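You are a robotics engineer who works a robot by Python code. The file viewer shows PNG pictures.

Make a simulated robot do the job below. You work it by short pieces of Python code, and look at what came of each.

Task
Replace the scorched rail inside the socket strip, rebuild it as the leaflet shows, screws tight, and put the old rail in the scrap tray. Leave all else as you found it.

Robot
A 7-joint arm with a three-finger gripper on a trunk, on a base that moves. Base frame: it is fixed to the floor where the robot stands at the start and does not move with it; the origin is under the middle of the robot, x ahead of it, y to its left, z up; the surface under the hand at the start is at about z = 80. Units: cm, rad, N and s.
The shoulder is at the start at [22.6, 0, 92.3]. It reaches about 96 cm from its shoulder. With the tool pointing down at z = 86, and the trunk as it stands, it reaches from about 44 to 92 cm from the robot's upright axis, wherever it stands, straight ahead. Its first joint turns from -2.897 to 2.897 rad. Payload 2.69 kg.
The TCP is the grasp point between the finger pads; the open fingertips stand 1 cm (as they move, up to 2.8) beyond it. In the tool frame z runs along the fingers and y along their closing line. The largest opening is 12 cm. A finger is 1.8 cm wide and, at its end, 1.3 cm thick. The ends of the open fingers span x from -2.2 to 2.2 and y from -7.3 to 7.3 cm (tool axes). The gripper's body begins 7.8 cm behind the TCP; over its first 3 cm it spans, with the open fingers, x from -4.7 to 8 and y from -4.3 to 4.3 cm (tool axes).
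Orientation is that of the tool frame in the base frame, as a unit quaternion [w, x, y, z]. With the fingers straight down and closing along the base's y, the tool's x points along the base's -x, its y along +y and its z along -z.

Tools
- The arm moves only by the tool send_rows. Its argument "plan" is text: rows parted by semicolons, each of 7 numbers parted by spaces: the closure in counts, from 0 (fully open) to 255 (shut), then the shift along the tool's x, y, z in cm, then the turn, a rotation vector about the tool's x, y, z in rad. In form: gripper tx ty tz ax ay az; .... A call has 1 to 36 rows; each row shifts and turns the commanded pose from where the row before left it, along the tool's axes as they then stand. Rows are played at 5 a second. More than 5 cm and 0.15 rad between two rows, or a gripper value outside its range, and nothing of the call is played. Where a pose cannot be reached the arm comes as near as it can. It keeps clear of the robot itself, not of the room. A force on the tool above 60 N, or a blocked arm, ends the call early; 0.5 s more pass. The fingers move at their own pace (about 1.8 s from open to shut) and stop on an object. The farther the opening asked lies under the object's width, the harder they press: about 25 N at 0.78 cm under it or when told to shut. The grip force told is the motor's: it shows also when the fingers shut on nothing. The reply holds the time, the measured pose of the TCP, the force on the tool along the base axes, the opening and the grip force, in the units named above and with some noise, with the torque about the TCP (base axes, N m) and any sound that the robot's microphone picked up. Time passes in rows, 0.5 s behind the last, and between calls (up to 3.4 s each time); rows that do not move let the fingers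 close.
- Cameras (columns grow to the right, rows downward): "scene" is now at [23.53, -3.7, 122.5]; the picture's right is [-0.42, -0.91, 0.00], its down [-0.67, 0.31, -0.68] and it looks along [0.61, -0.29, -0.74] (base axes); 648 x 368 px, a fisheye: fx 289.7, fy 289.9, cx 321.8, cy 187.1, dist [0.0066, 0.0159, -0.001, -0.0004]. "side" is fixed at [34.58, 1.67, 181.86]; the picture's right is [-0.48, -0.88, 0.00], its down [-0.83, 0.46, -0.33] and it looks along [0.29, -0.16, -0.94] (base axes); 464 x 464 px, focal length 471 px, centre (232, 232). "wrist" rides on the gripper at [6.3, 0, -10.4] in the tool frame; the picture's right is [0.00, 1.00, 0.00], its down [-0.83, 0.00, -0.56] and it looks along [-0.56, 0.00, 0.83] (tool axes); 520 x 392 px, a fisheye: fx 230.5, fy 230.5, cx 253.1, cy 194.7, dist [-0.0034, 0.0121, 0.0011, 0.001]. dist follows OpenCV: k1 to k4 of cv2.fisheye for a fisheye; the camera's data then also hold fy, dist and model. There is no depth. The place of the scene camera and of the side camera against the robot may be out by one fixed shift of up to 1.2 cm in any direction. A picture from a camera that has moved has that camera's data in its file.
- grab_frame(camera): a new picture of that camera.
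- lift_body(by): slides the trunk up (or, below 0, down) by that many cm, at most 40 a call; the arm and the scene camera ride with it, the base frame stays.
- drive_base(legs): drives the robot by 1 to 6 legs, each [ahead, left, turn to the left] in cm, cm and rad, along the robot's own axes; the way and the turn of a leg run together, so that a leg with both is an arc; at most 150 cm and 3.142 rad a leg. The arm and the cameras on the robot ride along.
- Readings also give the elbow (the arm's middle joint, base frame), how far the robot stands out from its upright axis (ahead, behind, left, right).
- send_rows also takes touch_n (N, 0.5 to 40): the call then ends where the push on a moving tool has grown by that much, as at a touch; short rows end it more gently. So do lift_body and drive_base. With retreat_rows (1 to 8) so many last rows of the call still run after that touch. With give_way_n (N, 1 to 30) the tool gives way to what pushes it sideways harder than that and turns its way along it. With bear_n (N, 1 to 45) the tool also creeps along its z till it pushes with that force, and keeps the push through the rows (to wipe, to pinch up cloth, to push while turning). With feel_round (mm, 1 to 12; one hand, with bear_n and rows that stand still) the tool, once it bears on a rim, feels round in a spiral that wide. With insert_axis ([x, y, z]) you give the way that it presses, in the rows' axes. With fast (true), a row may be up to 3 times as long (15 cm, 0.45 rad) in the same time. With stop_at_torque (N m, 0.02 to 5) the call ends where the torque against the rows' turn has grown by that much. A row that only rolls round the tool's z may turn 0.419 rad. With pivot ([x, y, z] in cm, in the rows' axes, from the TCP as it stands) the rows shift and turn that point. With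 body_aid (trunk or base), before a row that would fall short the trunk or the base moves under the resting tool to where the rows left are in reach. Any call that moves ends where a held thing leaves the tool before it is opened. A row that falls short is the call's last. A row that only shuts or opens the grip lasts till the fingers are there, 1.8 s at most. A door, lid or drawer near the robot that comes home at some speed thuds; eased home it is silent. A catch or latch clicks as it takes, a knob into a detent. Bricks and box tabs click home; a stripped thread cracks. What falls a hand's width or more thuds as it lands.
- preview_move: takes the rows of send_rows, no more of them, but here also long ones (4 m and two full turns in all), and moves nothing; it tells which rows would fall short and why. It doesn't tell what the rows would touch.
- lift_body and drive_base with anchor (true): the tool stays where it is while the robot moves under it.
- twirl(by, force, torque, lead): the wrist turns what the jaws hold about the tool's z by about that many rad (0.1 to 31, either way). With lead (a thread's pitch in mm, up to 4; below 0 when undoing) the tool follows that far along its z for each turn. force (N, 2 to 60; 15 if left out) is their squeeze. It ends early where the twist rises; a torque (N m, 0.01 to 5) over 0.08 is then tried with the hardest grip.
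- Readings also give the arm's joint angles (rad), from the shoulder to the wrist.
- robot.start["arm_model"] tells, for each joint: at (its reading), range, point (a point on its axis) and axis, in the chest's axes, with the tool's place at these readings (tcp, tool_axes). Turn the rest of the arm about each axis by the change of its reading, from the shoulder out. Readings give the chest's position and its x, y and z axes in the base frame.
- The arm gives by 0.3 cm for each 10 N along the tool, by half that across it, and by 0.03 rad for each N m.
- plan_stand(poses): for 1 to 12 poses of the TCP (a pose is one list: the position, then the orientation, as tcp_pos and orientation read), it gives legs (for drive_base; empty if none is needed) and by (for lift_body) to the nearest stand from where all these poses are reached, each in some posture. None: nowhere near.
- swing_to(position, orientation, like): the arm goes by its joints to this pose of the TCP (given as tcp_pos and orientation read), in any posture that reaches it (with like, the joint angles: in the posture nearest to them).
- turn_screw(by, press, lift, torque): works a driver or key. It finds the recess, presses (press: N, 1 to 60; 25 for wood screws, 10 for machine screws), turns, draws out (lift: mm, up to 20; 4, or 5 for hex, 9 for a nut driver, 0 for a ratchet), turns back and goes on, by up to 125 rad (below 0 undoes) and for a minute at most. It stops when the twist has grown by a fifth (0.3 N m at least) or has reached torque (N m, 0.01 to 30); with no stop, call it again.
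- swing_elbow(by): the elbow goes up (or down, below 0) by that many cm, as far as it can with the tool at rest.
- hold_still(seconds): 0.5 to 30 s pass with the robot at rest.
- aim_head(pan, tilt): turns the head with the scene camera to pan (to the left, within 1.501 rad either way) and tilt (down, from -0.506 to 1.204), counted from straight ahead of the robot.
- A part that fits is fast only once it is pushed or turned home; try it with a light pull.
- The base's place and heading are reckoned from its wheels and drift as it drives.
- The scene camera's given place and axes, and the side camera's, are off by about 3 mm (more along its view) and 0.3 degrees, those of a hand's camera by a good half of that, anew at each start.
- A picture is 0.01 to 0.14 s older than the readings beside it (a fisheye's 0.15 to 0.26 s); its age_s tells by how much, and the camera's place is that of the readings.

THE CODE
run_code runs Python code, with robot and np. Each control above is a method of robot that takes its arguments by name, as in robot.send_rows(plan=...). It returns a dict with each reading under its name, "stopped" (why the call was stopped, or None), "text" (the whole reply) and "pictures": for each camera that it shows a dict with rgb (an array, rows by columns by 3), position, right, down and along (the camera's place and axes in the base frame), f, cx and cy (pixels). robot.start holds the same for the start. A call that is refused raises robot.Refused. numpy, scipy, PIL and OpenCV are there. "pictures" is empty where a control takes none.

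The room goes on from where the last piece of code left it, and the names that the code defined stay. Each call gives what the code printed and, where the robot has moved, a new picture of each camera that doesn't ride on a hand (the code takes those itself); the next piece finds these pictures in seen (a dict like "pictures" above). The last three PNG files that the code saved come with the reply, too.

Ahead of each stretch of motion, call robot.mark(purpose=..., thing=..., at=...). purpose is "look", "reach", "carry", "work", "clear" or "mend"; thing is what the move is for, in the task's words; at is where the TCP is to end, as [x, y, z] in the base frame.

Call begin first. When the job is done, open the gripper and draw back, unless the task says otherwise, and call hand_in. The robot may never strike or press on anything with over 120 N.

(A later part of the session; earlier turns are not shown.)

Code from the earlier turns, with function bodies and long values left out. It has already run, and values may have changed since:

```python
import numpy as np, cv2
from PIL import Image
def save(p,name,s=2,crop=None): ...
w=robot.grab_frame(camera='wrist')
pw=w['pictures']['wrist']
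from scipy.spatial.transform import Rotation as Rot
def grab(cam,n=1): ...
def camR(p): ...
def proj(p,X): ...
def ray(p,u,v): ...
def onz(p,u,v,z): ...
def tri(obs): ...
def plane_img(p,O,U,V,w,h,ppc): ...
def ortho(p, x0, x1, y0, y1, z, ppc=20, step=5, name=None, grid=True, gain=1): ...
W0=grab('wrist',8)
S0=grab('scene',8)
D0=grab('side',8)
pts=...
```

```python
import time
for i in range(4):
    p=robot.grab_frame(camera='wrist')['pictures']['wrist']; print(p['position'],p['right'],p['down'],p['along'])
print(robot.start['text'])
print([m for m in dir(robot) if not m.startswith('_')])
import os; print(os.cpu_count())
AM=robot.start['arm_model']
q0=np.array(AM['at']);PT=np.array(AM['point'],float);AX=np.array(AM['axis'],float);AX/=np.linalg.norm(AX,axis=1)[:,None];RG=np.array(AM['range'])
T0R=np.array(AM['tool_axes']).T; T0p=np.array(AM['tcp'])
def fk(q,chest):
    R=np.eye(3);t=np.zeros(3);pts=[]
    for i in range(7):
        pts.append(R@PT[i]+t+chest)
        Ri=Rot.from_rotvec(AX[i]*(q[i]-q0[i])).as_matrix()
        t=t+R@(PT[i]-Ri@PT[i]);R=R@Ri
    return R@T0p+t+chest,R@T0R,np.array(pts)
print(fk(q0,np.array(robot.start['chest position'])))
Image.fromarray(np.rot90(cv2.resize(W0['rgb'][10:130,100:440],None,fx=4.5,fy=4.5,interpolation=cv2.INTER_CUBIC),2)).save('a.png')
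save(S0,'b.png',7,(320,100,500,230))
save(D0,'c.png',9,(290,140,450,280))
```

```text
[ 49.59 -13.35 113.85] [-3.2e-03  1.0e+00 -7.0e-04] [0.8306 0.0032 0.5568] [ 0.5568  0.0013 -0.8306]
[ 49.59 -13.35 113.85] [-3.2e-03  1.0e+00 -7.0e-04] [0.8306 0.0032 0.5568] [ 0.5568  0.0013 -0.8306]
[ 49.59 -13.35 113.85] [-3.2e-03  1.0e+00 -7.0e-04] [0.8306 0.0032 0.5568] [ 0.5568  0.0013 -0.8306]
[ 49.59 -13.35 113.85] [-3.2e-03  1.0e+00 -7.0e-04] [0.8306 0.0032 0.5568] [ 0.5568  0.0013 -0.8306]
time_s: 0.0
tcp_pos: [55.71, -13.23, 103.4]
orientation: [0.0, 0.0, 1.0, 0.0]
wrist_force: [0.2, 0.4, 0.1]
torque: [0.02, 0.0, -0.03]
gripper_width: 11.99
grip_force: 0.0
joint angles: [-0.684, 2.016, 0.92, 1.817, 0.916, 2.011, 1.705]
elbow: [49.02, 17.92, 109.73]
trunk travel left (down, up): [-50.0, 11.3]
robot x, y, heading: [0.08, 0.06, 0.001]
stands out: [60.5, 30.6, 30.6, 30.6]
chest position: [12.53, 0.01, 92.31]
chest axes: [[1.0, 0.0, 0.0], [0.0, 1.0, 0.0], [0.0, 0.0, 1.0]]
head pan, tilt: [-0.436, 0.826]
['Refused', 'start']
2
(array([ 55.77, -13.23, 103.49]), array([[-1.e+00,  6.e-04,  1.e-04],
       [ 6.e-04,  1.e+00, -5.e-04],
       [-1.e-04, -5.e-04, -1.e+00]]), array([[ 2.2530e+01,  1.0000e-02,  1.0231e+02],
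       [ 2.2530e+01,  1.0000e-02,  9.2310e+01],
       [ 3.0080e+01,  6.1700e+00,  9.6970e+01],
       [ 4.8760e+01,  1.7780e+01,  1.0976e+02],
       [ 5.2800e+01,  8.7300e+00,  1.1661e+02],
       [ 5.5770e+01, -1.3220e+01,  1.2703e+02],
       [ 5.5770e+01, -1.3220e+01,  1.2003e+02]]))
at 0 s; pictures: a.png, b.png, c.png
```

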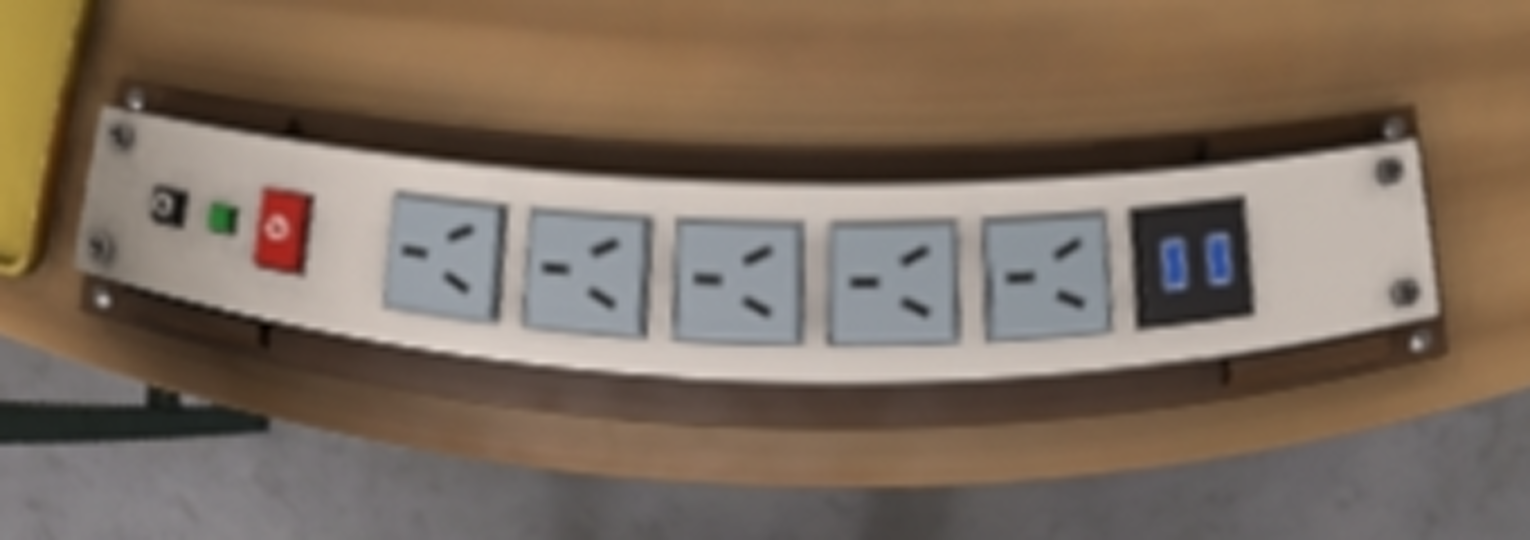

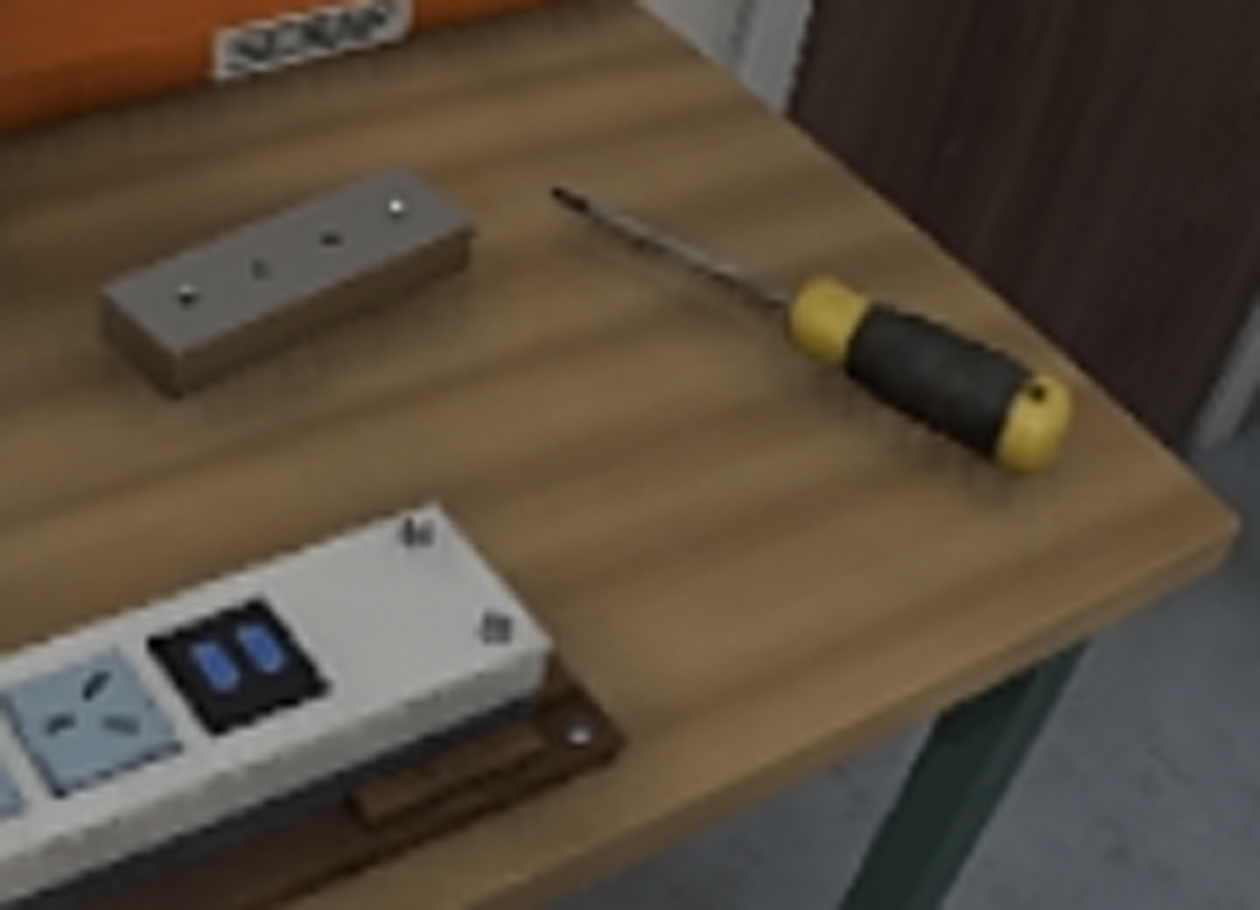

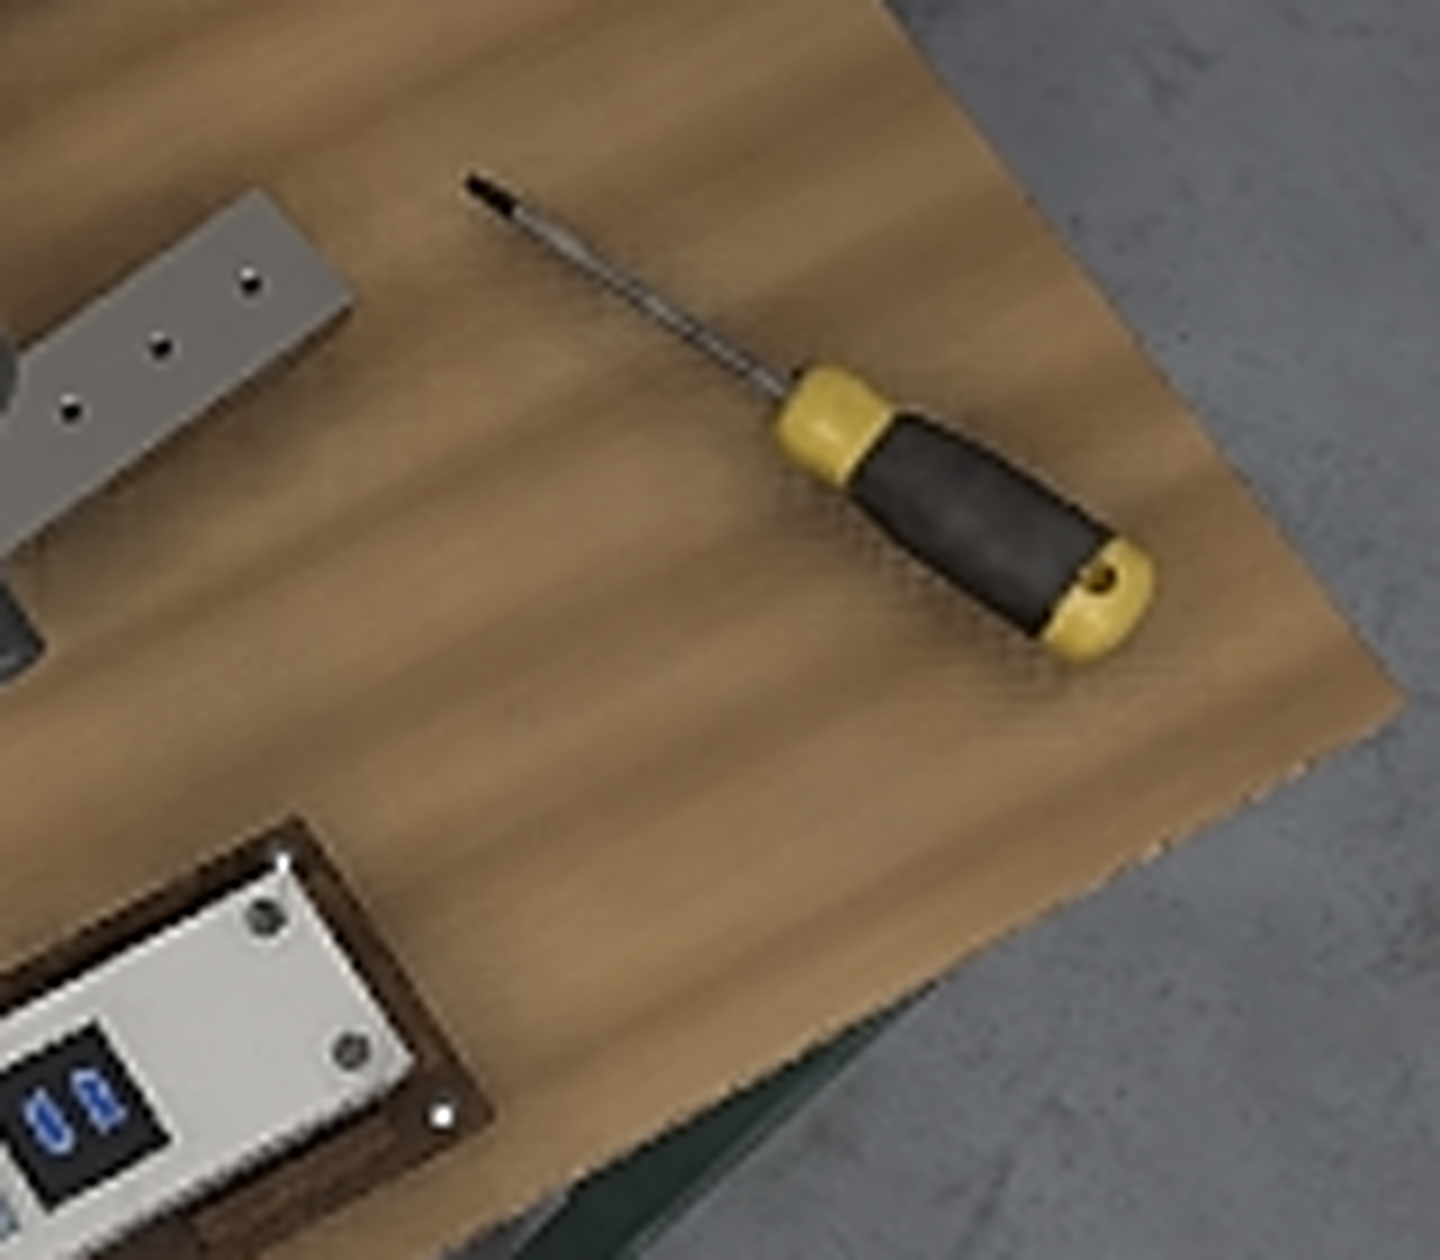

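```python
from scipy.optimize import least_squares
def cp(x,y,c,s): return (c[0]+(x+.5)/s-.5,c[1]+(y+.5)/s-.5)
def op(p,x,y,x1,y1,z,ppc): return tuple(proj(p,[x1-y/ppc,y1-x/ppc,z]))
dd=lambda x,y:cp(x,y,(290,140),9); ss=lambda x,y:cp(x,y,(320,100),7); ww=lambda x,y:op(W0,x,y,80,-20,81.5,24)
d3=lambda x,y:cp(x,y,(0,0),3); s2=lambda x,y:cp(x,y,(0,0),2.5); w2=s2
OB={'tip':(ww(627,297),ss(553,190),dd(467,180)),'sB':(ww(277,652),ss(414,532),dd(265,917)),'sA':(ww(277,752),ss(495,628),dd(351,1052)),
'jA':(ww(287,795),ss(578,735),dd(441,1115)),'jB':(ww(288,617),None,dd(283,861)),'h4':(ww(486,281),ss(396,208),dd(251,284)),'h3':(None,ss(331,239),dd(161,348)),'h2':(None,ss(261,269),dd(71,411)),
'tc':(ww(917,855),ss(1241,518),dd(1408,708)),'hh':(ww(857,713),ss(1038,393),dd(1101,578)),'uR':(ww(123,702),ss(262,649),dd(101,1098)),'uL':(ww(88,702),ss(216,666),dd(50,1123)),
'sC':(w2(1043,186),s2(428,678),d3(486,1046)),'sD':(w2(1032,247),s2(420,629),d3(462,995)),'sw':(w2(945,198),s2(517,618),d3(562,972)),'led':(w2(976,203),s2(487,630),d3(534,988)),'br':(w2(1009,211),s2(457,639),d3(505,1002)),
'lfL':(None,cp(286,1070,(100,10),6),cp(497,1279,(10,45),6)),'lfTL':(None,cp(62,318,(100,10),6),cp(52,608,(10,45),6)),'lfR':(w2(448,514),cp(1303,738,(100,10),6),None),'tag':(None,cp(458,1040,(100,10),6),cp(718,1256,(10,45),6)),
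'rackR':(w2(549,346),s2(763,446),None),'yel':(None,s2(356,451),d3(246,749)),'scr':(None,s2(973,192),d3(1005,197))}
del OB['lfTL']
def adj(p,d):
    q=dict(p);R=Rot.from_rotvec(d[3:6]).as_matrix()
    q['position']=np.array(p['position'])+d[:3]
    for k in ['right','down','along']: q[k]=R@np.array(p[k])
    return q
keys=list(OB)
X0=np.array([tri([(c,*o) for c,o in zip((W0,S0,D0),OB[k]) if o is not None])[0] for k in keys])
def res(v):
    cams=[adj(c,v[6*i:6*i+6]) for i,c in enumerate((W0,S0,D0))];X=v[18:].reshape(-1,3);r=[]
    for k,x in zip(keys,X):
        for c,o in zip(cams,OB[k]):
            if o is not None: r+=list((proj(c,x)-o)/.4)
    r+=list(v[:3]/.12)+list(v[3:6]/.002)+list(v[6:9]/.7)+list(v[9:12]/.004)+list(v[12:15]/.7)+list(v[15:18]/.004)
    return np.array(r)
sol=least_squares(res,np.r_[np.zeros(18),X0.ravel()],loss='soft_l1')
np.set_printoptions(precision=3,suppress=True,linewidth=160)
print(sol.x[:18].reshape(3,6),np.std(sol.fun))
for k,x in zip(keys,sol.x[18:].reshape(-1,3)): print(k,x)
dS=sol.x[6:12];dD=sol.x[12:18]
```

```text
[[ 0.031  0.001  0.005 -0.    -0.     0.   ]
 [-0.741 -0.474  0.201  0.004  0.001 -0.003]
 [-0.739  0.391 -0.437 -0.001  0.     0.001]] 0.4901243542748571
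tip [ 68.176 -46.964  80.706]
sB [ 52.571 -29.859  84.555]
sA [ 48.773 -29.914  84.468]
jA [ 46.866 -32.178  81.052]
jB [ 54.379 -32.315  80.955]
h4 [ 67.904 -39.647  82.201]
h3 [ 67.524 -36.737  81.959]
h2 [ 67.145 -33.783  81.88 ]
tc [ 44.186 -59.936  80.291]
hh [ 50.297 -53.634  83.1  ]
uR [ 50.664 -24.013  84.615]
uL [ 50.675 -22.679  84.624]
sC [48.685  9.893 84.349]
sD [52.455  9.845 84.428]
sw [50.649  3.158 84.586]
led [50.602  5.302 84.453]
br [50.628  7.443 84.65 ]
lfL [74.532 15.05  80.371]
lfR [ 74.172 -26.951  80.842]
tag [70.721  7.393 82.143]
rackR [ 61.559 -18.493  80.526]
yel [77.346 16.284 80.795]
scr [ 91.006 -59.548  82.342]
at 0 s; pictures: none, as the robot has not moved
```

```python
S0c=adj(S0,dS);D0c=adj(D0,dD)
def mid(c,a,b):
    r1,r2=ray(c,*a),ray(c,*b);m=r1+r2;m/=np.linalg.norm(m)
    return tuple(proj(c,c['position']+m*50)),np.arccos(r1@r2)/2
for nm,e in {'rear':((ww(753,715),ww(875,693)),(ss(1030,372),ss(993,455)),(dd(1118,535),dd(1040,638))),'front':((ww(708,583),ww(800,558)),(ss(874,303),ss(848,374)),(dd(898,412),dd(846,490)))}.items():
    ms=[mid(c,*x) for c,x in zip((W0,S0c,D0c),e)]
    X,r=tri([(c,*m[0]) for c,m in zip((W0,S0c,D0c),ms)])
    print(nm,X,r,[2*np.sin(m[1])*np.linalg.norm(X-c['position']) for c,m in zip((W0,S0c,D0c),ms)])
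print(tri([(W0,*ww(723,513)),(S0c,*ss(790,303)),(D0c,*dd(787,395))]))
print('end',onz(D0c,*dd(1130,626),82.0))
def quat(R):
    q=Rot.from_matrix(R).as_quat(); return [float(q[3]),float(q[0]),float(q[1]),float(q[2])]
def Rq(q): return Rot.from_quat([q[1],q[2],q[3],q[0]]).as_matrix()
def frame(z,x):
    z=np.array(z,float);z/=np.linalg.norm(z);x=np.array(x,float);x-=z*(x@z);x/=np.linalg.norm(x);return np.c_[x,np.cross(z,x),z]
RD=frame([0,0,-1],[-1,0,0])
def Rz(a): return Rot.from_rotvec([0,0,a]).as_matrix()
Rg=frame([.935,.352,-.08],[0,0,1])
print(robot.plan_stand(poses=[[52,-53,82.5]+quat(Rg),[44,-56,86]+quat(Rg)])['text'])
for P in ([48.7,-29.9,102],[48.7,9.9,102],[50.6,-10,85],[70.7,-7,83],[86,-43,85]):
    print(P,robot.plan_stand(poses=[P+quat(RD)])['text'])
```

```text
rear [ 50.694 -53.592  81.775] [array([-0.3,  0.4]), array([0.5, 0.3]), array([-0.7,  0. ])] [np.float64(3.2536278841852293), np.float64(3.032800950836275), np.float64(3.1775098554801264)]
front [ 56.299 -51.492  81.388] [array([0.1, 0.3]), array([ 0., -0.]), array([0.1, 0.2])] [np.float64(2.573983344926176), np.float64(2.591453378094537), np.float64(2.3499595094113923)]
(array([ 58.758, -50.401,  81.342]), [array([-0.2,  0.5]), array([0.4, 0.2]), array([-0.4,  0.2])])
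end [ 49.086 -54.102  82.   ]
legs: [[0.0, -7.5, 0.0]]
by: 0.0
[48.7, -29.9, 102] legs: []
by: 0.0
[48.7, 9.9, 102] legs: []
by: 0.0
[50.6, -10, 85] legs: []
by: 0.0
[70.7, -7, 83] legs: []
by: 0.0
[86, -43, 85] legs: [[22.5, -7.5, 0.0]]
by: 0.0
at 0 s; pictures: scene, side
```

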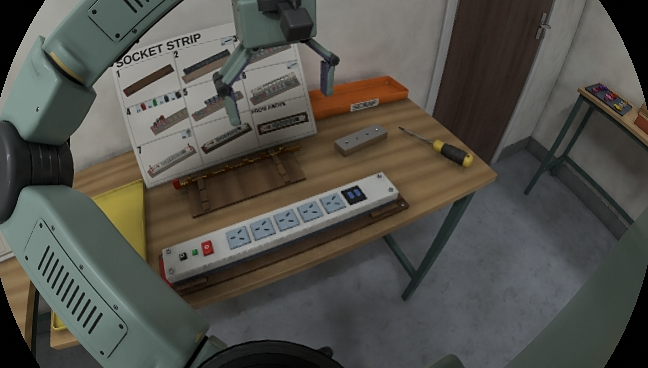

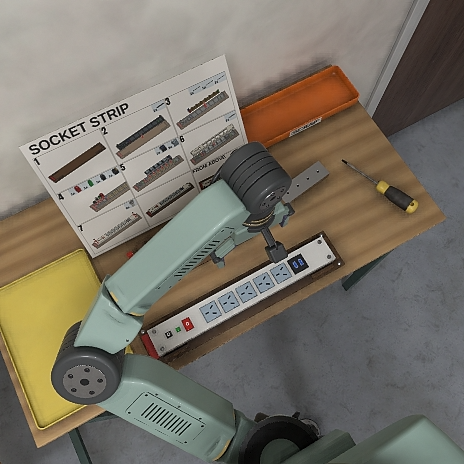

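```python
def ik(P,R,chest,qi,w=0.0,qref=None):
    def f(q):
        p,r,_=fk(q,chest)
        e=np.r_[(p-P),Rot.from_matrix(r@R.T).as_rotvec()*30]
        return np.r_[e,0.02*(q-(qi if qref is None else qref))]
    s=least_squares(f,np.clip(qi,RG[:,0]+1e-3,RG[:,1]-1e-3),bounds=(RG[:,0],RG[:,1]),max_nfev=60)
    return s.x,np.linalg.norm(s.fun[:6])
RM=frame([0,0,-1],[0,-1,0]); RP=frame([0,0,-1],[0,1,0])
tests={'grasp':([50,-53.9,82.5],Rg),'back':([41,-57,82.5],Rg),'sA':([48.7,-29.9,102.5],RD),'sC':([48.7,9.9,102.5],RD),'mod':([50.6,-12,86],RM),'modP':([50.6,-12,86],RP),'modup':([50.6,-12,96],RM),'yel':([62,28,84],RM),'rack':([70.7,-7,85],RM),'scrap':([85.5,-44,87],RM),'scrapP':([85.5,-44,87],RP)}
for by in (-10,-15,-20,-25):
    out=[]
    for k,(P,R) in tests.items():
        r=robot.plan_stand(poses=[list(np.array(P)-[0,by,0])+quat(R)]); out.append((k,r['legs'],r['by']))
    print(by,[o for o in out if o[1] or o[2]])
```

```text
-10 [('scrap', [[15.0, -7.5, 0.0]], 0.0), ('scrapP', [[15.0, -7.5, 0.0]], 0.0)]
-15 [('yel', [[7.5, 0.0, 0.0]], 0.0), ('scrap', [[15.0, -7.5, 0.0]], 0.0), ('scrapP', [[15.0, -7.5, 0.0]], 0.0)]
-20 [('yel', [[7.5, 7.5, 0.0]], 0.0), ('scrap', [[15.0, 0.0, 0.0]], 0.0), ('scrapP', [[15.0, 0.0, 0.0]], 0.0)]
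-25 [('yel', [[7.5, 7.5, 0.0]], 0.0), ('scrap', [[15.0, 0.0, 0.0]], 0.0), ('scrapP', [[15.0, 0.0, 0.0]], 0.0)]
at 0 s; pictures: scene, side
```

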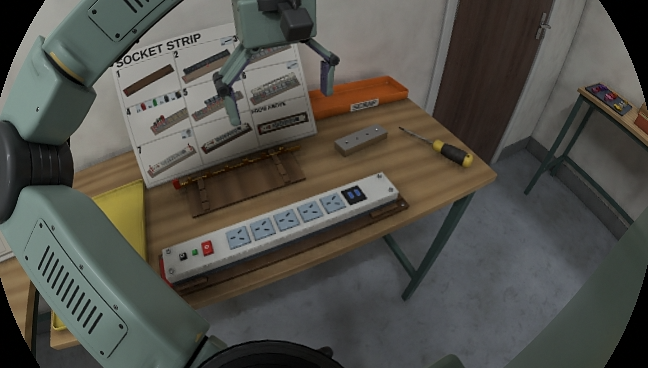

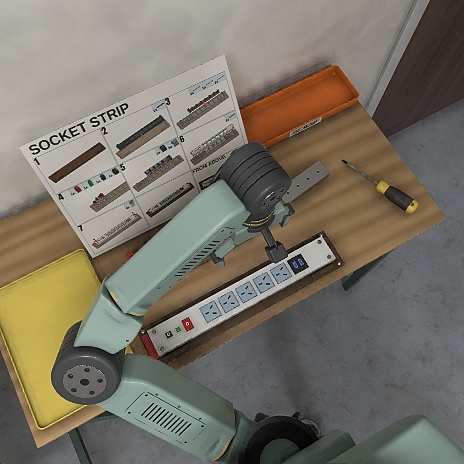

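```python
from scipy.spatial.transform import Slerp
from scipy.interpolate import PchipInterpolator
ST={'r':robot.start,'g':0}
LOG=[]
def upd(r,show=True):
    ST['r']=r;LOG.append({k:v for k,v in r.items() if k!='pictures'})
    if show:
        print('t',r.get('time_s'),'tcp',r['tcp_pos'],'q',r['orientation'],'F',r['wrist_force'],'T',r['torque'],'w',r['gripper_width'],'gf',r['grip_force'],'stop:',r['stopped'])
        known=('time_s','tcp_pos','orientation','wrist_force','torque','gripper_width','grip_force','elbow','trunk travel','robot x','stands out','chest','head pan')
        for l in r['text'].split('\n'):
            if not l.startswith(known): print('   ',l)
    return r
def cur(): return np.array(ST['r']['tcp_pos'],float),Rq(ST['r']['orientation'])
def cnt(w): return int(np.clip(round(255*(1-w/12)),0,255))
def mkrows(poses,gs,start=None):
    P,R=start or cur();rows=[]
    for (p,r),g in zip(poses,gs):
        t=R.T@(np.array(p)-P);a=Rot.from_matrix(R.T@r).as_rotvec()
        rows.append('%d %.4f %.4f %.4f %.5f %.5f %.5f'%(g,*t,*a));P,R=np.array(p,float),r
    return rows
def path(wps,v=4.0,w=0.13,start=None,acc=1.3,vend=None):
    # smooth path through waypoints (P,R[,g]); returns poses, grips
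    P0,R0=start or cur();Ps=[P0];Rs=[R0];G=[ST['g']]
    for x in wps:
        Ps.append(np.array(x[0],float));Rs.append(Rs[-1] if x[1] is None else x[1]);G.append(x[2] if len(x)>2 else G[-1])
    d=[max(np.linalg.norm(Ps[i+1]-Ps[i])/v,Rot.from_matrix(Rs[i].T@Rs[i+1]).magnitude()/w,1e-3) for i in range(len(Ps)-1)]
    s=np.r_[0,np.cumsum(d)]
    f=PchipInterpolator(s,np.array(Ps)) if len(s)>2 else (lambda t:np.array([np.interp(t,s,np.array(Ps)[:,k]) for k in range(3)]).T)
    sl=Slerp(s,Rot.from_matrix(np.array(Rs)))
    t=np.linspace(0,s[-1],600);pp=f(t);rr=sl(t)
    c=np.maximum(np.linalg.norm(np.diff(pp,axis=0),axis=1)/v,(rr[:-1].inv()*rr[1:]).magnitude()/w)+1e-9
    L=np.r_[0,np.cumsum(c)]
    a=acc/4.0
    sp=np.minimum(1,np.minimum(np.sqrt(2*a*L+.01),np.sqrt(2*a*(L[-1]-L)+.01)))
    T=np.r_[0,np.cumsum(c/((sp[1:]+sp[:-1])/2))];n=max(1,int(np.ceil(T[-1])))
    ti=np.clip(np.interp(np.arange(1,n+1)*T[-1]/n,T,t),0,s[-1])
    return [(p,r) for p,r in zip(f(ti),sl(ti).as_matrix())],[int(round(g)) for g in np.interp(ti,s,G)]
def go(wps,v=4.0,w=0.13,start=None,show=True,acc=1.3,**kw):
    poses,gs=path(wps,v,w,start,acc);rows=mkrows(poses,gs,start)
    for i in range(0,len(rows),36):
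        r=upd(robot.send_rows(plan='; '.join(rows[i:i+36]),**kw),show);ST['g']=gs[min(i+35,len(gs)-1)]
        if r['stopped']: break
    ST['cmd']=poses[-1]
    return r
def pv(wps,v=4.0,w=0.13,start=None,shift=(0,0,0)):
    wps=[(np.array(x[0])-shift,)+tuple(x[1:]) for x in wps]
    poses,gs=path(wps,v,w,start);rows=mkrows(poses,gs,start)
    if len(rows)>36:
        k=int(np.ceil(len(rows)/36));idx=list(range(len(rows)-1,-1,-k))[::-1];rows=mkrows([poses[i] for i in idx],[gs[i] for i in idx],start)
    print(len(poses),'rows:',robot.preview_move(plan='; '.join(rows))['text'])
ax=np.array([68.18,-46.96,80.7])-[50.69,-53.59,81.78];ax/=np.linalg.norm(ax);print(ax)
Rg=frame(ax,[0,0,1]);Pg=np.array([49.9,-53.89,82.6])
for sh in ([0,-12,0],[0,-12,10],[0,-16,10]):
    print(sh);pv([(Pg-ax*7+[0,0,8],Rg),(Pg-ax*6,Rg),(Pg,Rg),(Pg-ax*9,Rg)],shift=sh)
print(Rot.from_matrix(RD.T@Rg).magnitude())
```

```text
[ 0.934  0.354 -0.058]
[0, -12, 0]
31 rows: would fall short: row 4, 5, 6, 7, 8, 9, 10, 11, 12, 13, 14, 15, 16, 17, 18, 19, 20, 21, 22, 23, 24, 30, 31 (row 4: joint 2, 6 at its end (1 is at the shoulder); short by 2.9 cm and 0.14 rad; another posture of the arm reaches the last pose; with body_aid the robot looks for a place from which the rows are in reach)
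[0, -12, 10]
31 rows: would fall short: row 4, 5, 6, 7, 8, 9, 10, 11, 12, 13, 14, 15, 16, 17, 18, 19, 20, 21, 22, 23, 24, 30, 31 (row 4: joint 2, 6 at its end (1 is at the shoulder); short by 2.9 cm and 0.14 rad; another posture of the arm reaches the last pose; with body_aid the robot looks for a place from which the rows are in reach)
[0, -16, 10]
31 rows: would fall short: row 4, 5, 6, 7, 8, 9, 10, 11, 12, 13, 14, 15, 16, 17, 18, 19, 20, 21, 22, 23, 24, 30, 31 (row 4: joint 2, 6 at its end (1 is at the shoulder); short by 2.6 cm and 0.14 rad; another posture of the arm reaches the last pose; with body_aid the robot looks for a place from which the rows are in reach)
2.8787836960569932
at 0 s; pictures: scene, side
```

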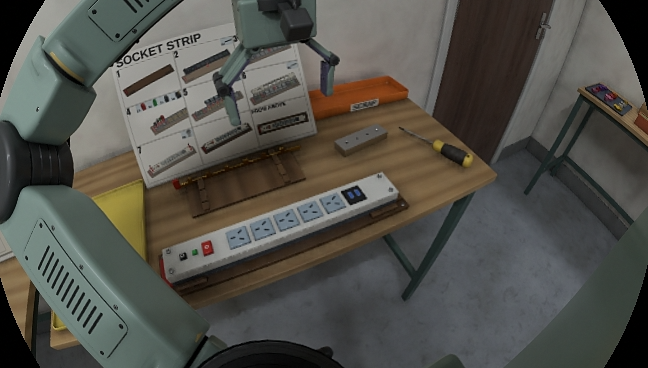

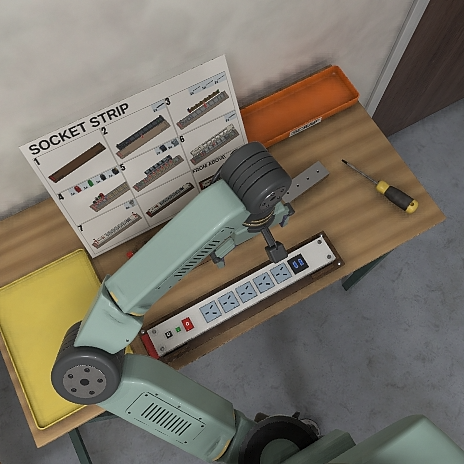

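```python
rng=np.random.default_rng(0)
def margin(q): return np.min(np.minimum(q-RG[:,0],RG[:,1]-q))
def sols(P,R,chest,n=40):
    out=[]
    for i in range(n):
        q,e=ik(np.array(P,float),R,chest,rng.uniform(RG[:,0],RG[:,1]))
        if e<.05: out.append(q)
    out.sort(key=lambda q:-margin(q));return out
for lift in (0,10):
    ch=np.array([12.53,-12,92.3+lift]);print('lift',lift)
    for nm,P,R in (('grasp',Pg,Rg),('back',Pg-ax*9,Rg),('sA',[48.7,-29.9,102.5],RD@Rz(np.pi)),('sC',[48.7,9.9,102.5],RD@Rz(np.pi))):
        print(nm)
        for q in sols(P,R,ch,30)[:5]: print('  ',q,'m %.2f'%margin(q),'elbow',fk(q,ch)[2][3].round(0))
```

```text
lift 0
grasp
   [ 2.226  0.827 -1.082  1.764 -0.97   1.285 -1.039] m 0.64 elbow [  8. -36.  69.]
   [ 2.304  0.971 -1.258  1.764 -0.806  1.164 -1.143] m 0.56 elbow [  5. -37.  73.]
   [ 2.329  1.046 -1.336  1.764 -0.715  1.11  -1.206] m 0.53 elbow [  3. -37.  75.]
   [-0.973 -0.759  2.166  1.764 -1.047  1.352 -0.995] m 0.39 elbow [ 10. -35.  68.]
   [ 1.734  0.549 -0.348  1.764 -1.333  1.663 -0.871] m 0.34 elbow [ 20. -34.  63.]
back
   [ 2.345  0.915 -1.09   1.649  2.32  -1.421  2.012] m 0.52 elbow [  4. -35.  72.]
   [ 2.226  0.782 -0.863  1.649  2.163 -1.547  2.112] m 0.46 elbow [  8. -35.  68.]
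   [ 2.415  1.056 -1.269  1.649 -0.658  1.319 -1.244] m 0.45 elbow [  1. -36.  75.]
   [ 2.432  1.112 -1.332  1.649 -0.591  1.285 -1.293] m 0.43 elbow [ -0. -36.  77.]
   [ 2.187  0.752 -0.797  1.649  2.125 -1.581  2.134] m 0.43 elbow [  9. -35.  68.]
sA
   [-0.608  2.069  0.885  1.948 -2.333 -1.919  1.48 ] m 0.09 elbow [ 49.   3. 111.]
   [ 1.807  2.068 -0.885  1.948 -0.809  1.92   0.463] m 0.09 elbow [ 18. -42. 111.]
   [ 1.895  2.164 -0.922  1.948 -0.753  1.834  0.372] m 0.00 elbow [ 16. -40. 114.]
   [ 1.895  2.164 -0.922  1.948 -0.753  1.834  0.372] m 0.00 elbow [ 16. -40. 114.]
   [-0.695  2.164  0.922  1.948  0.753  1.834 -1.572] m 0.00 elbow [ 46.   4. 114.]
sC
   [-1.834  2.046  0.923  1.886  0.867  1.948 -0.354] m 0.06 elbow [ 17.  19. 111.]
   [ 0.524  2.146 -0.97   1.887  2.335 -1.857 -1.481] m 0.02 elbow [ 49. -24. 114.]
   [ 0.539  2.164 -0.978  1.886 -0.795  1.841  1.645] m 0.00 elbow [ 49. -24. 114.]
   [-1.932  2.164  0.978  1.886  0.795  1.841 -0.251] m 0.00 elbow [ 15.  16. 114.]
   [ 0.388  1.986 -0.89   1.886 -0.902  2.007  1.801] m 0.00 elbow [ 53. -22. 109.]
lift 10
grasp
   [-0.907 -0.633  2.052  1.662 -1.102  1.404 -1.201] m 0.51 elbow [ 11. -32.  74.]
   [ 2.084  0.515 -0.831  1.663  1.902 -1.537  1.997] m 0.47 elbow [ 15. -31.  72.]
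   [ 2.203  1.628 -2.112  1.662  0.33   0.993 -2.191] m 0.45 elbow [  4. -43. 103.]
   [ 2.014  0.482 -0.728  1.662 -1.282  1.581 -1.131] m 0.43 elbow [ 16. -30.  72.]
   [-0.833 -0.744  1.884  1.662 -0.978  1.3   -1.264] m 0.41 elbow [  8. -33.  77.]
back
   [ 2.342  0.734 -1.096  1.55   2.171 -1.532  1.869] m 0.48 elbow [  7. -32.  77.]
   [ 2.391  1.465 -1.924  1.549 -0.016  1.172 -1.93 ] m 0.47 elbow [ -1. -39.  97.]
   [ 2.456  1.103 -1.561  1.549 -0.528  1.271 -1.554] m 0.41 elbow [ -0. -35.  86.]
   [-0.867 -0.662  2.184  1.55   2.085 -1.603  1.913] m 0.38 elbow [  9. -32.  75.]
   [ 2.232  0.629 -0.881  1.55   2.043 -1.64   1.933] m 0.37 elbow [ 11. -32.  75.]
sA
   [-0.636  1.944  1.022  2.178 -2.198 -1.763  1.431] m 0.22 elbow [ 51.   5. 117.]
   [-0.604  1.895  1.003  2.178  0.966  1.81  -1.745] m 0.20 elbow [ 52.   5. 116.]
   [-0.721  2.076  1.066  2.178  0.875  1.642 -1.616] m 0.09 elbow [ 48.   6. 121.]
   [-0.733  2.096  1.072  2.178  0.864  1.625 -1.601] m 0.07 elbow [ 47.   6. 122.]
   [ 1.707  1.757 -0.94   2.178  2.117 -1.95  -2.502] m 0.06 elbow [ 21. -47. 111.]
sC
   [ 0.506  1.964 -1.075  2.113  2.17  -1.75  -1.378] m 0.20 elbow [ 53. -25. 118.]
   [ 0.438  1.854 -1.025  2.112 -1.027  1.858  1.834] m 0.15 elbow [ 55. -24. 114.]
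   [-1.99   2.126  1.136  2.113  0.881  1.606 -0.261] m 0.04 elbow [ 13.  17. 123.]
   [ 0.606  2.144 -1.142  2.112 -0.87   1.591  1.642] m 0.02 elbow [ 49. -26. 123.]
   [-1.748  1.729  0.959  2.113  1.085  1.987 -0.519] m 0.02 elbow [ 19.  23. 110.]
at 0 s; pictures: none, as the robot has not moved
```

```python
ch=np.array([12.53,-12,103.0])
Ppre=Pg-ax*7+[0,0,7]
Rpre=frame([.934,.354,-.35],[0,0,1])
best=[]
for qi in ([2.2,1.63,-2.1,1.66,.33,1,-2.2],[2.0,1.9,-2.1,1.66,.5,1.2,-2.2],[1.7,2.0,-1.3,1.6,1,1.5,-2.2],[2.4,1.4,-1.6,1.6,-.3,1.1,-1.6],[1.4,2.0,-.5,1.6,1.2,1.8,-2.2]):
    q,e=ik(Ppre,Rpre,ch,np.array(qi));print(q,e,margin(q))
    for s in np.linspace(0,1,9):
        p,r,pts=fk(q0+(q-q0)*s,ch);print('    tcp',p.round(0),'z',r[:,2].round(1),'elbow',pts[3].round(0),'wrist',pts[5].round(0))
```

```text
[ 2.319  1.907 -2.029  1.712  0.183  1.029 -1.937] 0.00011578463728933006 0.25702131996646727
    tcp [ 56. -25. 114.] z [ 0. -0. -1.] elbow [ 49.   6. 120.] wrist [ 56. -25. 138.]
    tcp [ 41. -37. 125.] z [-0.1 -0.4 -0.9] elbow [ 53.  -4. 121.] wrist [ 42. -27. 147.]
    tcp [ 24. -33. 135.] z [-0.5 -0.6 -0.7] elbow [ 54. -15. 121.] wrist [ 35. -20. 151.]
    tcp [ 18. -18. 142.] z [-0.9 -0.3 -0.4] elbow [ 51. -25. 120.] wrist [ 38. -11. 151.]
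    tcp [ 27.  -4. 143.] z [-0.9  0.3 -0.2] elbow [ 46. -34. 119.] wrist [ 50. -10. 146.]
    tcp [ 46.  -2. 137.] z [-0.6  0.8 -0. ] elbow [ 37. -41. 118.] wrist [ 60. -21. 137.]
    tcp [ 62. -16. 125.] z [0. 1. 0.] elbow [ 26. -45. 117.] wrist [ 61. -39. 125.]
    tcp [ 62. -39. 109.] z [ 0.6  0.8 -0.1] elbow [ 13. -45. 115.] wrist [ 47. -57. 111.]
    tcp [ 43. -56.  90.] z [ 0.9  0.3 -0.3] elbow [  1. -39. 113.] wrist [ 23. -64.  98.]
[ 2.221  2.053 -2.218  1.712  0.425  1.081 -2.125] 0.0001429772273655454 0.1109437574507477
    tcp [ 56. -25. 114.] z [ 0. -0. -1.] elbow [ 49.   6. 120.] wrist [ 56. -25. 138.]
    tcp [ 41. -36. 126.] z [-0.  -0.4 -0.9] elbow [ 53.  -4. 121.] wrist [ 41. -27. 147.]
    tcp [ 24. -33. 136.] z [-0.4 -0.6 -0.7] elbow [ 53. -14. 122.] wrist [ 34. -18. 152.]
    tcp [ 18. -17. 143.] z [-0.8 -0.4 -0.4] elbow [ 51. -23. 122.] wrist [ 37.  -7. 151.]
    tcp [ 27.  -2. 143.] z [-1.   0.2 -0.1] elbow [ 46. -32. 122.] wrist [ 50.  -5. 146.]
    tcp [ 46.   1. 137.] z [-0.7  0.7  0.1] elbow [ 39. -39. 121.] wrist [ 62. -16. 136.]
    tcp [ 63. -13. 125.] z [-0.   1.   0.1] elbow [ 28. -43. 120.] wrist [ 64. -36. 123.]
    tcp [ 63. -37. 108.] z [ 0.6  0.8 -0.1] elbow [ 17. -44. 119.] wrist [ 50. -56. 110.]
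    tcp [ 43. -56.  90.] z [ 0.9  0.3 -0.3] elbow [  5. -40. 118.] wrist [ 23. -64.  98.]
[ 2.417  1.6   -1.728  1.712 -0.292  1.047 -1.563] 0.0011863808099641011 0.4448487724407024
    tcp [ 56. -25. 114.] z [ 0. -0. -1.] elbow [ 49.   6. 120.] wrist [ 56. -25. 138.]
    tcp [ 41. -36. 124.] z [-0.2 -0.4 -0.9] elbow [ 54.  -4. 120.] wrist [ 44. -28. 145.]
    tcp [ 25. -33. 133.] z [-0.6 -0.4 -0.7] elbow [ 55. -16. 118.] wrist [ 39. -24. 150.]
    tcp [ 20. -20. 139.] z [-0.9 -0.1 -0.5] elbow [ 52. -27. 117.] wrist [ 41. -18. 150.]
    tcp [ 29.  -8. 141.] z [-0.8  0.5 -0.2] elbow [ 46. -37. 115.] wrist [ 49. -20. 146.]
    tcp [ 46.  -8. 136.] z [-0.4  0.9 -0.1] elbow [ 36. -44. 112.] wrist [ 56. -29. 138.]
    tcp [ 59. -22. 125.] z [ 0.2  1.  -0.1] elbow [ 23. -48. 109.] wrist [ 55. -45. 126.]
    tcp [ 58. -42. 109.] z [ 0.7  0.7 -0.2] elbow [ 10. -46. 107.] wrist [ 43. -59. 113.]
    tcp [ 43. -56.  90.] z [ 0.9  0.3 -0.3] elbow [ -2. -38. 103.] wrist [ 23. -64.  98.]
[ 2.425  1.54  -1.676  1.712 -0.376  1.067 -1.498] 4.954544433727216e-06 0.4369801944950318
    tcp [ 56. -25. 114.] z [ 0. -0. -1.] elbow [ 49.   6. 120.] wrist [ 56. -25. 138.]
    tcp [ 41. -36. 123.] z [-0.2 -0.3 -0.9] elbow [ 54.  -5. 119.] wrist [ 45. -28. 145.]
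    tcp [ 25. -33. 132.] z [-0.6 -0.4 -0.7] elbow [ 55. -16. 118.] wrist [ 39. -24. 149.]
    tcp [ 21. -20. 139.] z [-0.9 -0.  -0.5] elbow [ 53. -27. 116.] wrist [ 42. -20. 149.]
    tcp [ 30.  -9. 140.] z [-0.8  0.5 -0.2] elbow [ 46. -38. 114.] wrist [ 49. -21. 146.]
    tcp [ 46. -10. 135.] z [-0.4  0.9 -0.1] elbow [ 35. -45. 111.] wrist [ 56. -31. 138.]
    tcp [ 58. -23. 125.] z [ 0.2  1.  -0.1] elbow [ 23. -48. 108.] wrist [ 54. -46. 126.]
    tcp [ 58. -42. 109.] z [ 0.7  0.7 -0.2] elbow [  9. -46. 105.] wrist [ 42. -59. 113.]
    tcp [ 43. -56.  90.] z [ 0.9  0.3 -0.3] elbow [ -2. -38. 102.] wrist [ 23. -64.  98.]
[ 2.321  0.967 -1.117  1.712 -1.046  1.453 -1.038] 0.0003951081730578328 0.5415820623860923
    tcp [ 56. -25. 114.] z [ 0. -0. -1.] elbow [ 49.   6. 120.] wrist [ 56. -25. 138.]
    tcp [ 42. -35. 120.] z [-0.3 -0.2 -0.9] elbow [ 55.  -4. 117.] wrist [ 49. -29. 142.]
    tcp [ 30. -32. 127.] z [-0.7 -0.1 -0.7] elbow [ 57. -16. 113.] wrist [ 46. -29. 144.]
    tcp [ 27. -24. 132.] z [-0.8  0.3 -0.5] elbow [ 55. -28. 108.] wrist [ 47. -30. 144.]
    tcp [ 35. -18. 133.] z [-0.6  0.7 -0.3] elbow [ 47. -38. 104.] wrist [ 50. -35. 140.]
    tcp [ 46. -21. 129.] z [-0.2  1.  -0.2] elbow [ 37. -45.  99.] wrist [ 50. -44. 132.]
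    tcp [ 53. -32. 119.] z [ 0.3  0.9 -0.1] elbow [ 25. -47.  94.] wrist [ 45. -54. 122.]
    tcp [ 52. -46. 106.] z [ 0.7  0.7 -0.2] elbow [ 13. -44.  89.] wrist [ 35. -62. 111.]
    tcp [ 43. -56.  90.] z [ 0.9  0.3 -0.3] elbow [  4. -36.  84.] wrist [ 23. -64.  98.]
at 0 s; pictures: none, as the robot has not moved
```

```python
from scipy.optimize import minimize
def segstat(qa,qb,ch,n=9):
    F=[fk(qa+(qb-qa)*s,ch) for s in np.linspace(0,1,n)]
    P=np.array([f[0] for f in F]);a,b=P[0],P[-1];t=np.clip((P-a)@(b-a)/max((b-a)@(b-a),1e-6),0,1)
    dev=np.linalg.norm(P-a-t[:,None]*(b-a),axis=1).max()
    E=np.array([f[2][3] for f in F]);Wr=np.array([f[2][5] for f in F])
    tb=np.hypot(np.maximum(44-E[:,0],0),np.maximum(E[:,2]-80,0)).min()
    hd=min(np.linalg.norm(np.r_[P,Wr,(P+Wr)/2]-(ch+[5,0,30]),axis=1))
    return np.linalg.norm(np.diff(P,axis=0),axis=1).sum(),dev,tb,hd,min(a[2],b[2])-P[:,2].min(),np.linalg.norm(np.diff(Wr,axis=0),axis=1).sum()
qT,_=ik(Ppre,Rpre,ch,np.array([2.4,1.2,-1.4,1.7,-.8,1.3,-1.2]));print(qT)
def cost(qm):
    c=0
    for a,b in ((q0,qm),(qm,qT)):
        L,dev,tb,hd,sink,LW=segstat(a,b,ch,7)
        c+=L*.5+LW*.5+8*np.linalg.norm(a-b)+max(0,dev-12)**2+max(0,17-tb)**2+max(0,28-hd)**2+max(0,sink-2)**2
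    return c+200*max(0,.15-margin(qm))
s=minimize(cost,(q0+qT)/2+[0,0,0,-.4,0,0,0],method='Powell',options=dict(maxfev=1500))
qm=s.x;print(qm,s.fun)
for a,b in ((q0,qm),(qm,qT)):
    print(np.round(segstat(a,b,ch),1))
    for t in np.linspace(0,1,5):
        p,r,pts=fk(a+(b-a)*t,ch);print('    tcp',p.round(0),'z',r[:,2].round(1),'x',r[:,0].round(1),'elbow',pts[3].round(0),'wrist',pts[5].round(0))
```

```text
[ 2.409  1.2   -1.373  1.712 -0.799  1.257 -1.189]
[ 1.31   1.149 -0.112  1.538  0.097  1.857  0.079] 128.2292588000134
[40.4  5.4 15.9 27.7  0.  47.5]
    tcp [ 56. -25. 114.] z [ 0. -0. -1.] x [-1.  0. -0.] elbow [ 49.   6. 120.] wrist [ 56. -25. 138.]
    tcp [ 43. -37. 120.] z [-0.4 -0.2 -0.9] x [-0.9  0.3  0.3] elbow [ 57.  -8. 114.] wrist [ 52. -31. 141.]
    tcp [ 32. -38. 126.] z [-0.8  0.  -0.6] x [-0.5  0.5  0.7] elbow [ 56. -24. 107.] wrist [ 51. -38. 140.]
    tcp [ 30. -36. 129.] z [-0.8  0.5 -0.2] x [-0.   0.3  0.9] elbow [ 47. -38.  99.] wrist [ 50. -49. 134.]
    tcp [ 32. -41. 126.] z [-0.4  0.9  0.2] x [ 0.2 -0.1  1. ] elbow [ 32. -45.  91.] wrist [ 40. -62. 122.]
[51.7 12.1 16.8 32.8  0.  30.7]
    tcp [ 32. -41. 126.] z [-0.4  0.9  0.2] x [ 0.2 -0.1  1. ] elbow [ 32. -45.  91.] wrist [ 40. -62. 122.]
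    tcp [ 40. -40. 126.] z [0.1 1.  0.2] x [ 0.2 -0.2  1. ] elbow [ 24. -46.  92.] wrist [ 38. -62. 120.]
    tcp [ 47. -43. 118.] z [0.5 0.9 0.1] x [ 0.1 -0.2  1. ] elbow [ 15. -45.  92.] wrist [ 35. -64. 115.]
    tcp [ 49. -50. 106.] z [ 0.8  0.6 -0.1] x [ 0.2 -0.1  1. ] elbow [  7. -42.  91.] wrist [ 30. -65. 108.]
    tcp [ 43. -56.  90.] z [ 0.9  0.3 -0.3] x [0.3 0.1 0.9] elbow [ -0. -37.  91.] wrist [ 23. -64.  98.]
at 0 s; pictures: none, as the robot has not moved
```

```python
robot.mark(purpose='reach',thing='screwdriver',at=[float(x) for x in Pg])
upd(robot.drive_base(legs=[[0,-12,0]]))
W1=grab('wrist',6)
r=upd(robot.lift_body(by=10.5))
W2=grab('wrist',6)
print(r['text'])
```

```text
t 1.4 tcp [55.73, -25.53, 103.41] q [0.0, 0.0, 1.0, 0.001] F [-0.7, -0.7, 0.1] T [0.06, -0.01, 0.0] w 11.99 gf 0.1 stop: None
    joint angles: [-0.684, 2.018, 0.92, 1.817, 0.916, 2.011, 1.705]
t 3.3 tcp [55.9, -25.28, 113.99] q [0.0, 0.0, 1.0, 0.0] F [0.8, 0.0, -0.1] T [0.0, 0.02, 0.02] w 11.99 gf 0.1 stop: None
    joint angles: [-0.686, 2.018, 0.922, 1.815, 0.915, 2.009, 1.707]
time_s: 3.3
tcp_pos: [55.9, -25.28, 113.99]
orientation: [0.0, 0.0, 1.0, 0.0]
wrist_force: [0.8, 0.0, -0.1]
torque: [0.0, 0.02, 0.02]
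gripper_width: 11.99
grip_force: 0.1
joint angles: [-0.686, 2.018, 0.922, 1.815, 0.915, 2.009, 1.707]
elbow: [48.92, 5.5, 120.17]
trunk travel left (down, up): [-60.5, 0.8]
robot x, y, heading: [-0.18, -12.35, 0.0]
stands out: [60.6, 30.6, 30.6, 30.6]
chest position: [12.66, -12.19, 102.82]
chest axes: [[1.0, 0.0004, -0.0002], [-0.0004, 1.0, 0.0], [0.0002, 0.0, 1.0]]
head pan, tilt: [-0.436, 0.826]
at 3 s; pictures: scene, side
```

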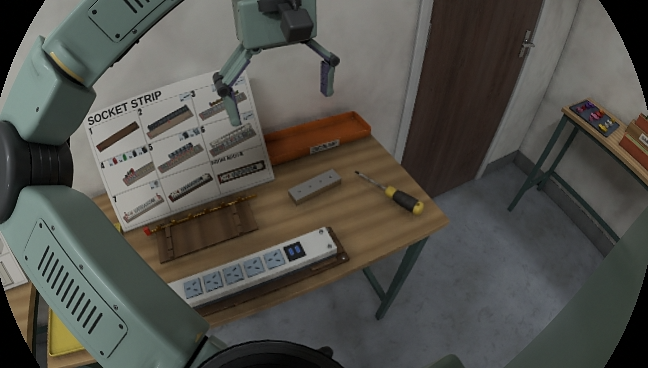

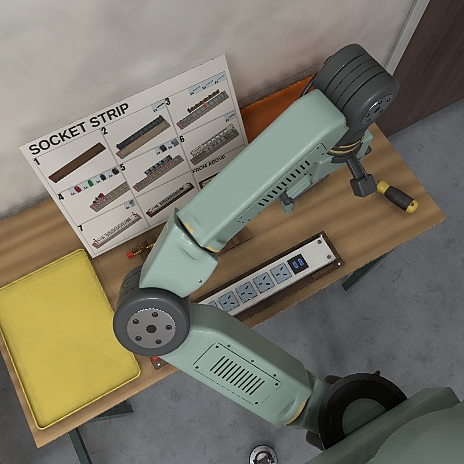

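```python
print(W1['position'],W2['position'],W1['along'],W2['along'])
S2=grab('scene',4)
ch=np.array(ST['r']['chest position'])
pm,rm,_=fk(qm,ch)
try:
    upd(robot.swing_to(position=[float(x) for x in pm],orientation=quat(rm),like=[float(x) for x in qm]))
    qn=np.array(ST['r']['joint angles']);print(np.round(segstat(qn,qT,ch),1))
    if np.abs(qn-qm).max()<.35 and not ST['r']['stopped']:
        upd(robot.swing_to(position=[float(x) for x in Ppre],orientation=quat(Rpre),like=[float(x) for x in qT]))
except robot.Refused as e: print(e)
W3=grab('wrist',6);save(W3,'w.png',2.5);print(W3['position'],ST['r']['elbow'],ST['r']['chest position'])
```

```text
[ 49.57 -25.56 113.78] [ 49.63 -25.47 124.23] [ 0.556  0.004 -0.831] [ 0.556  0.    -0.831]
it found no way there; nothing moved
[ 49.63 -25.47 124.23] [48.92, 5.5, 120.17] [12.66, -12.19, 102.82]
at 3 s; pictures: scene, side, w.png
```

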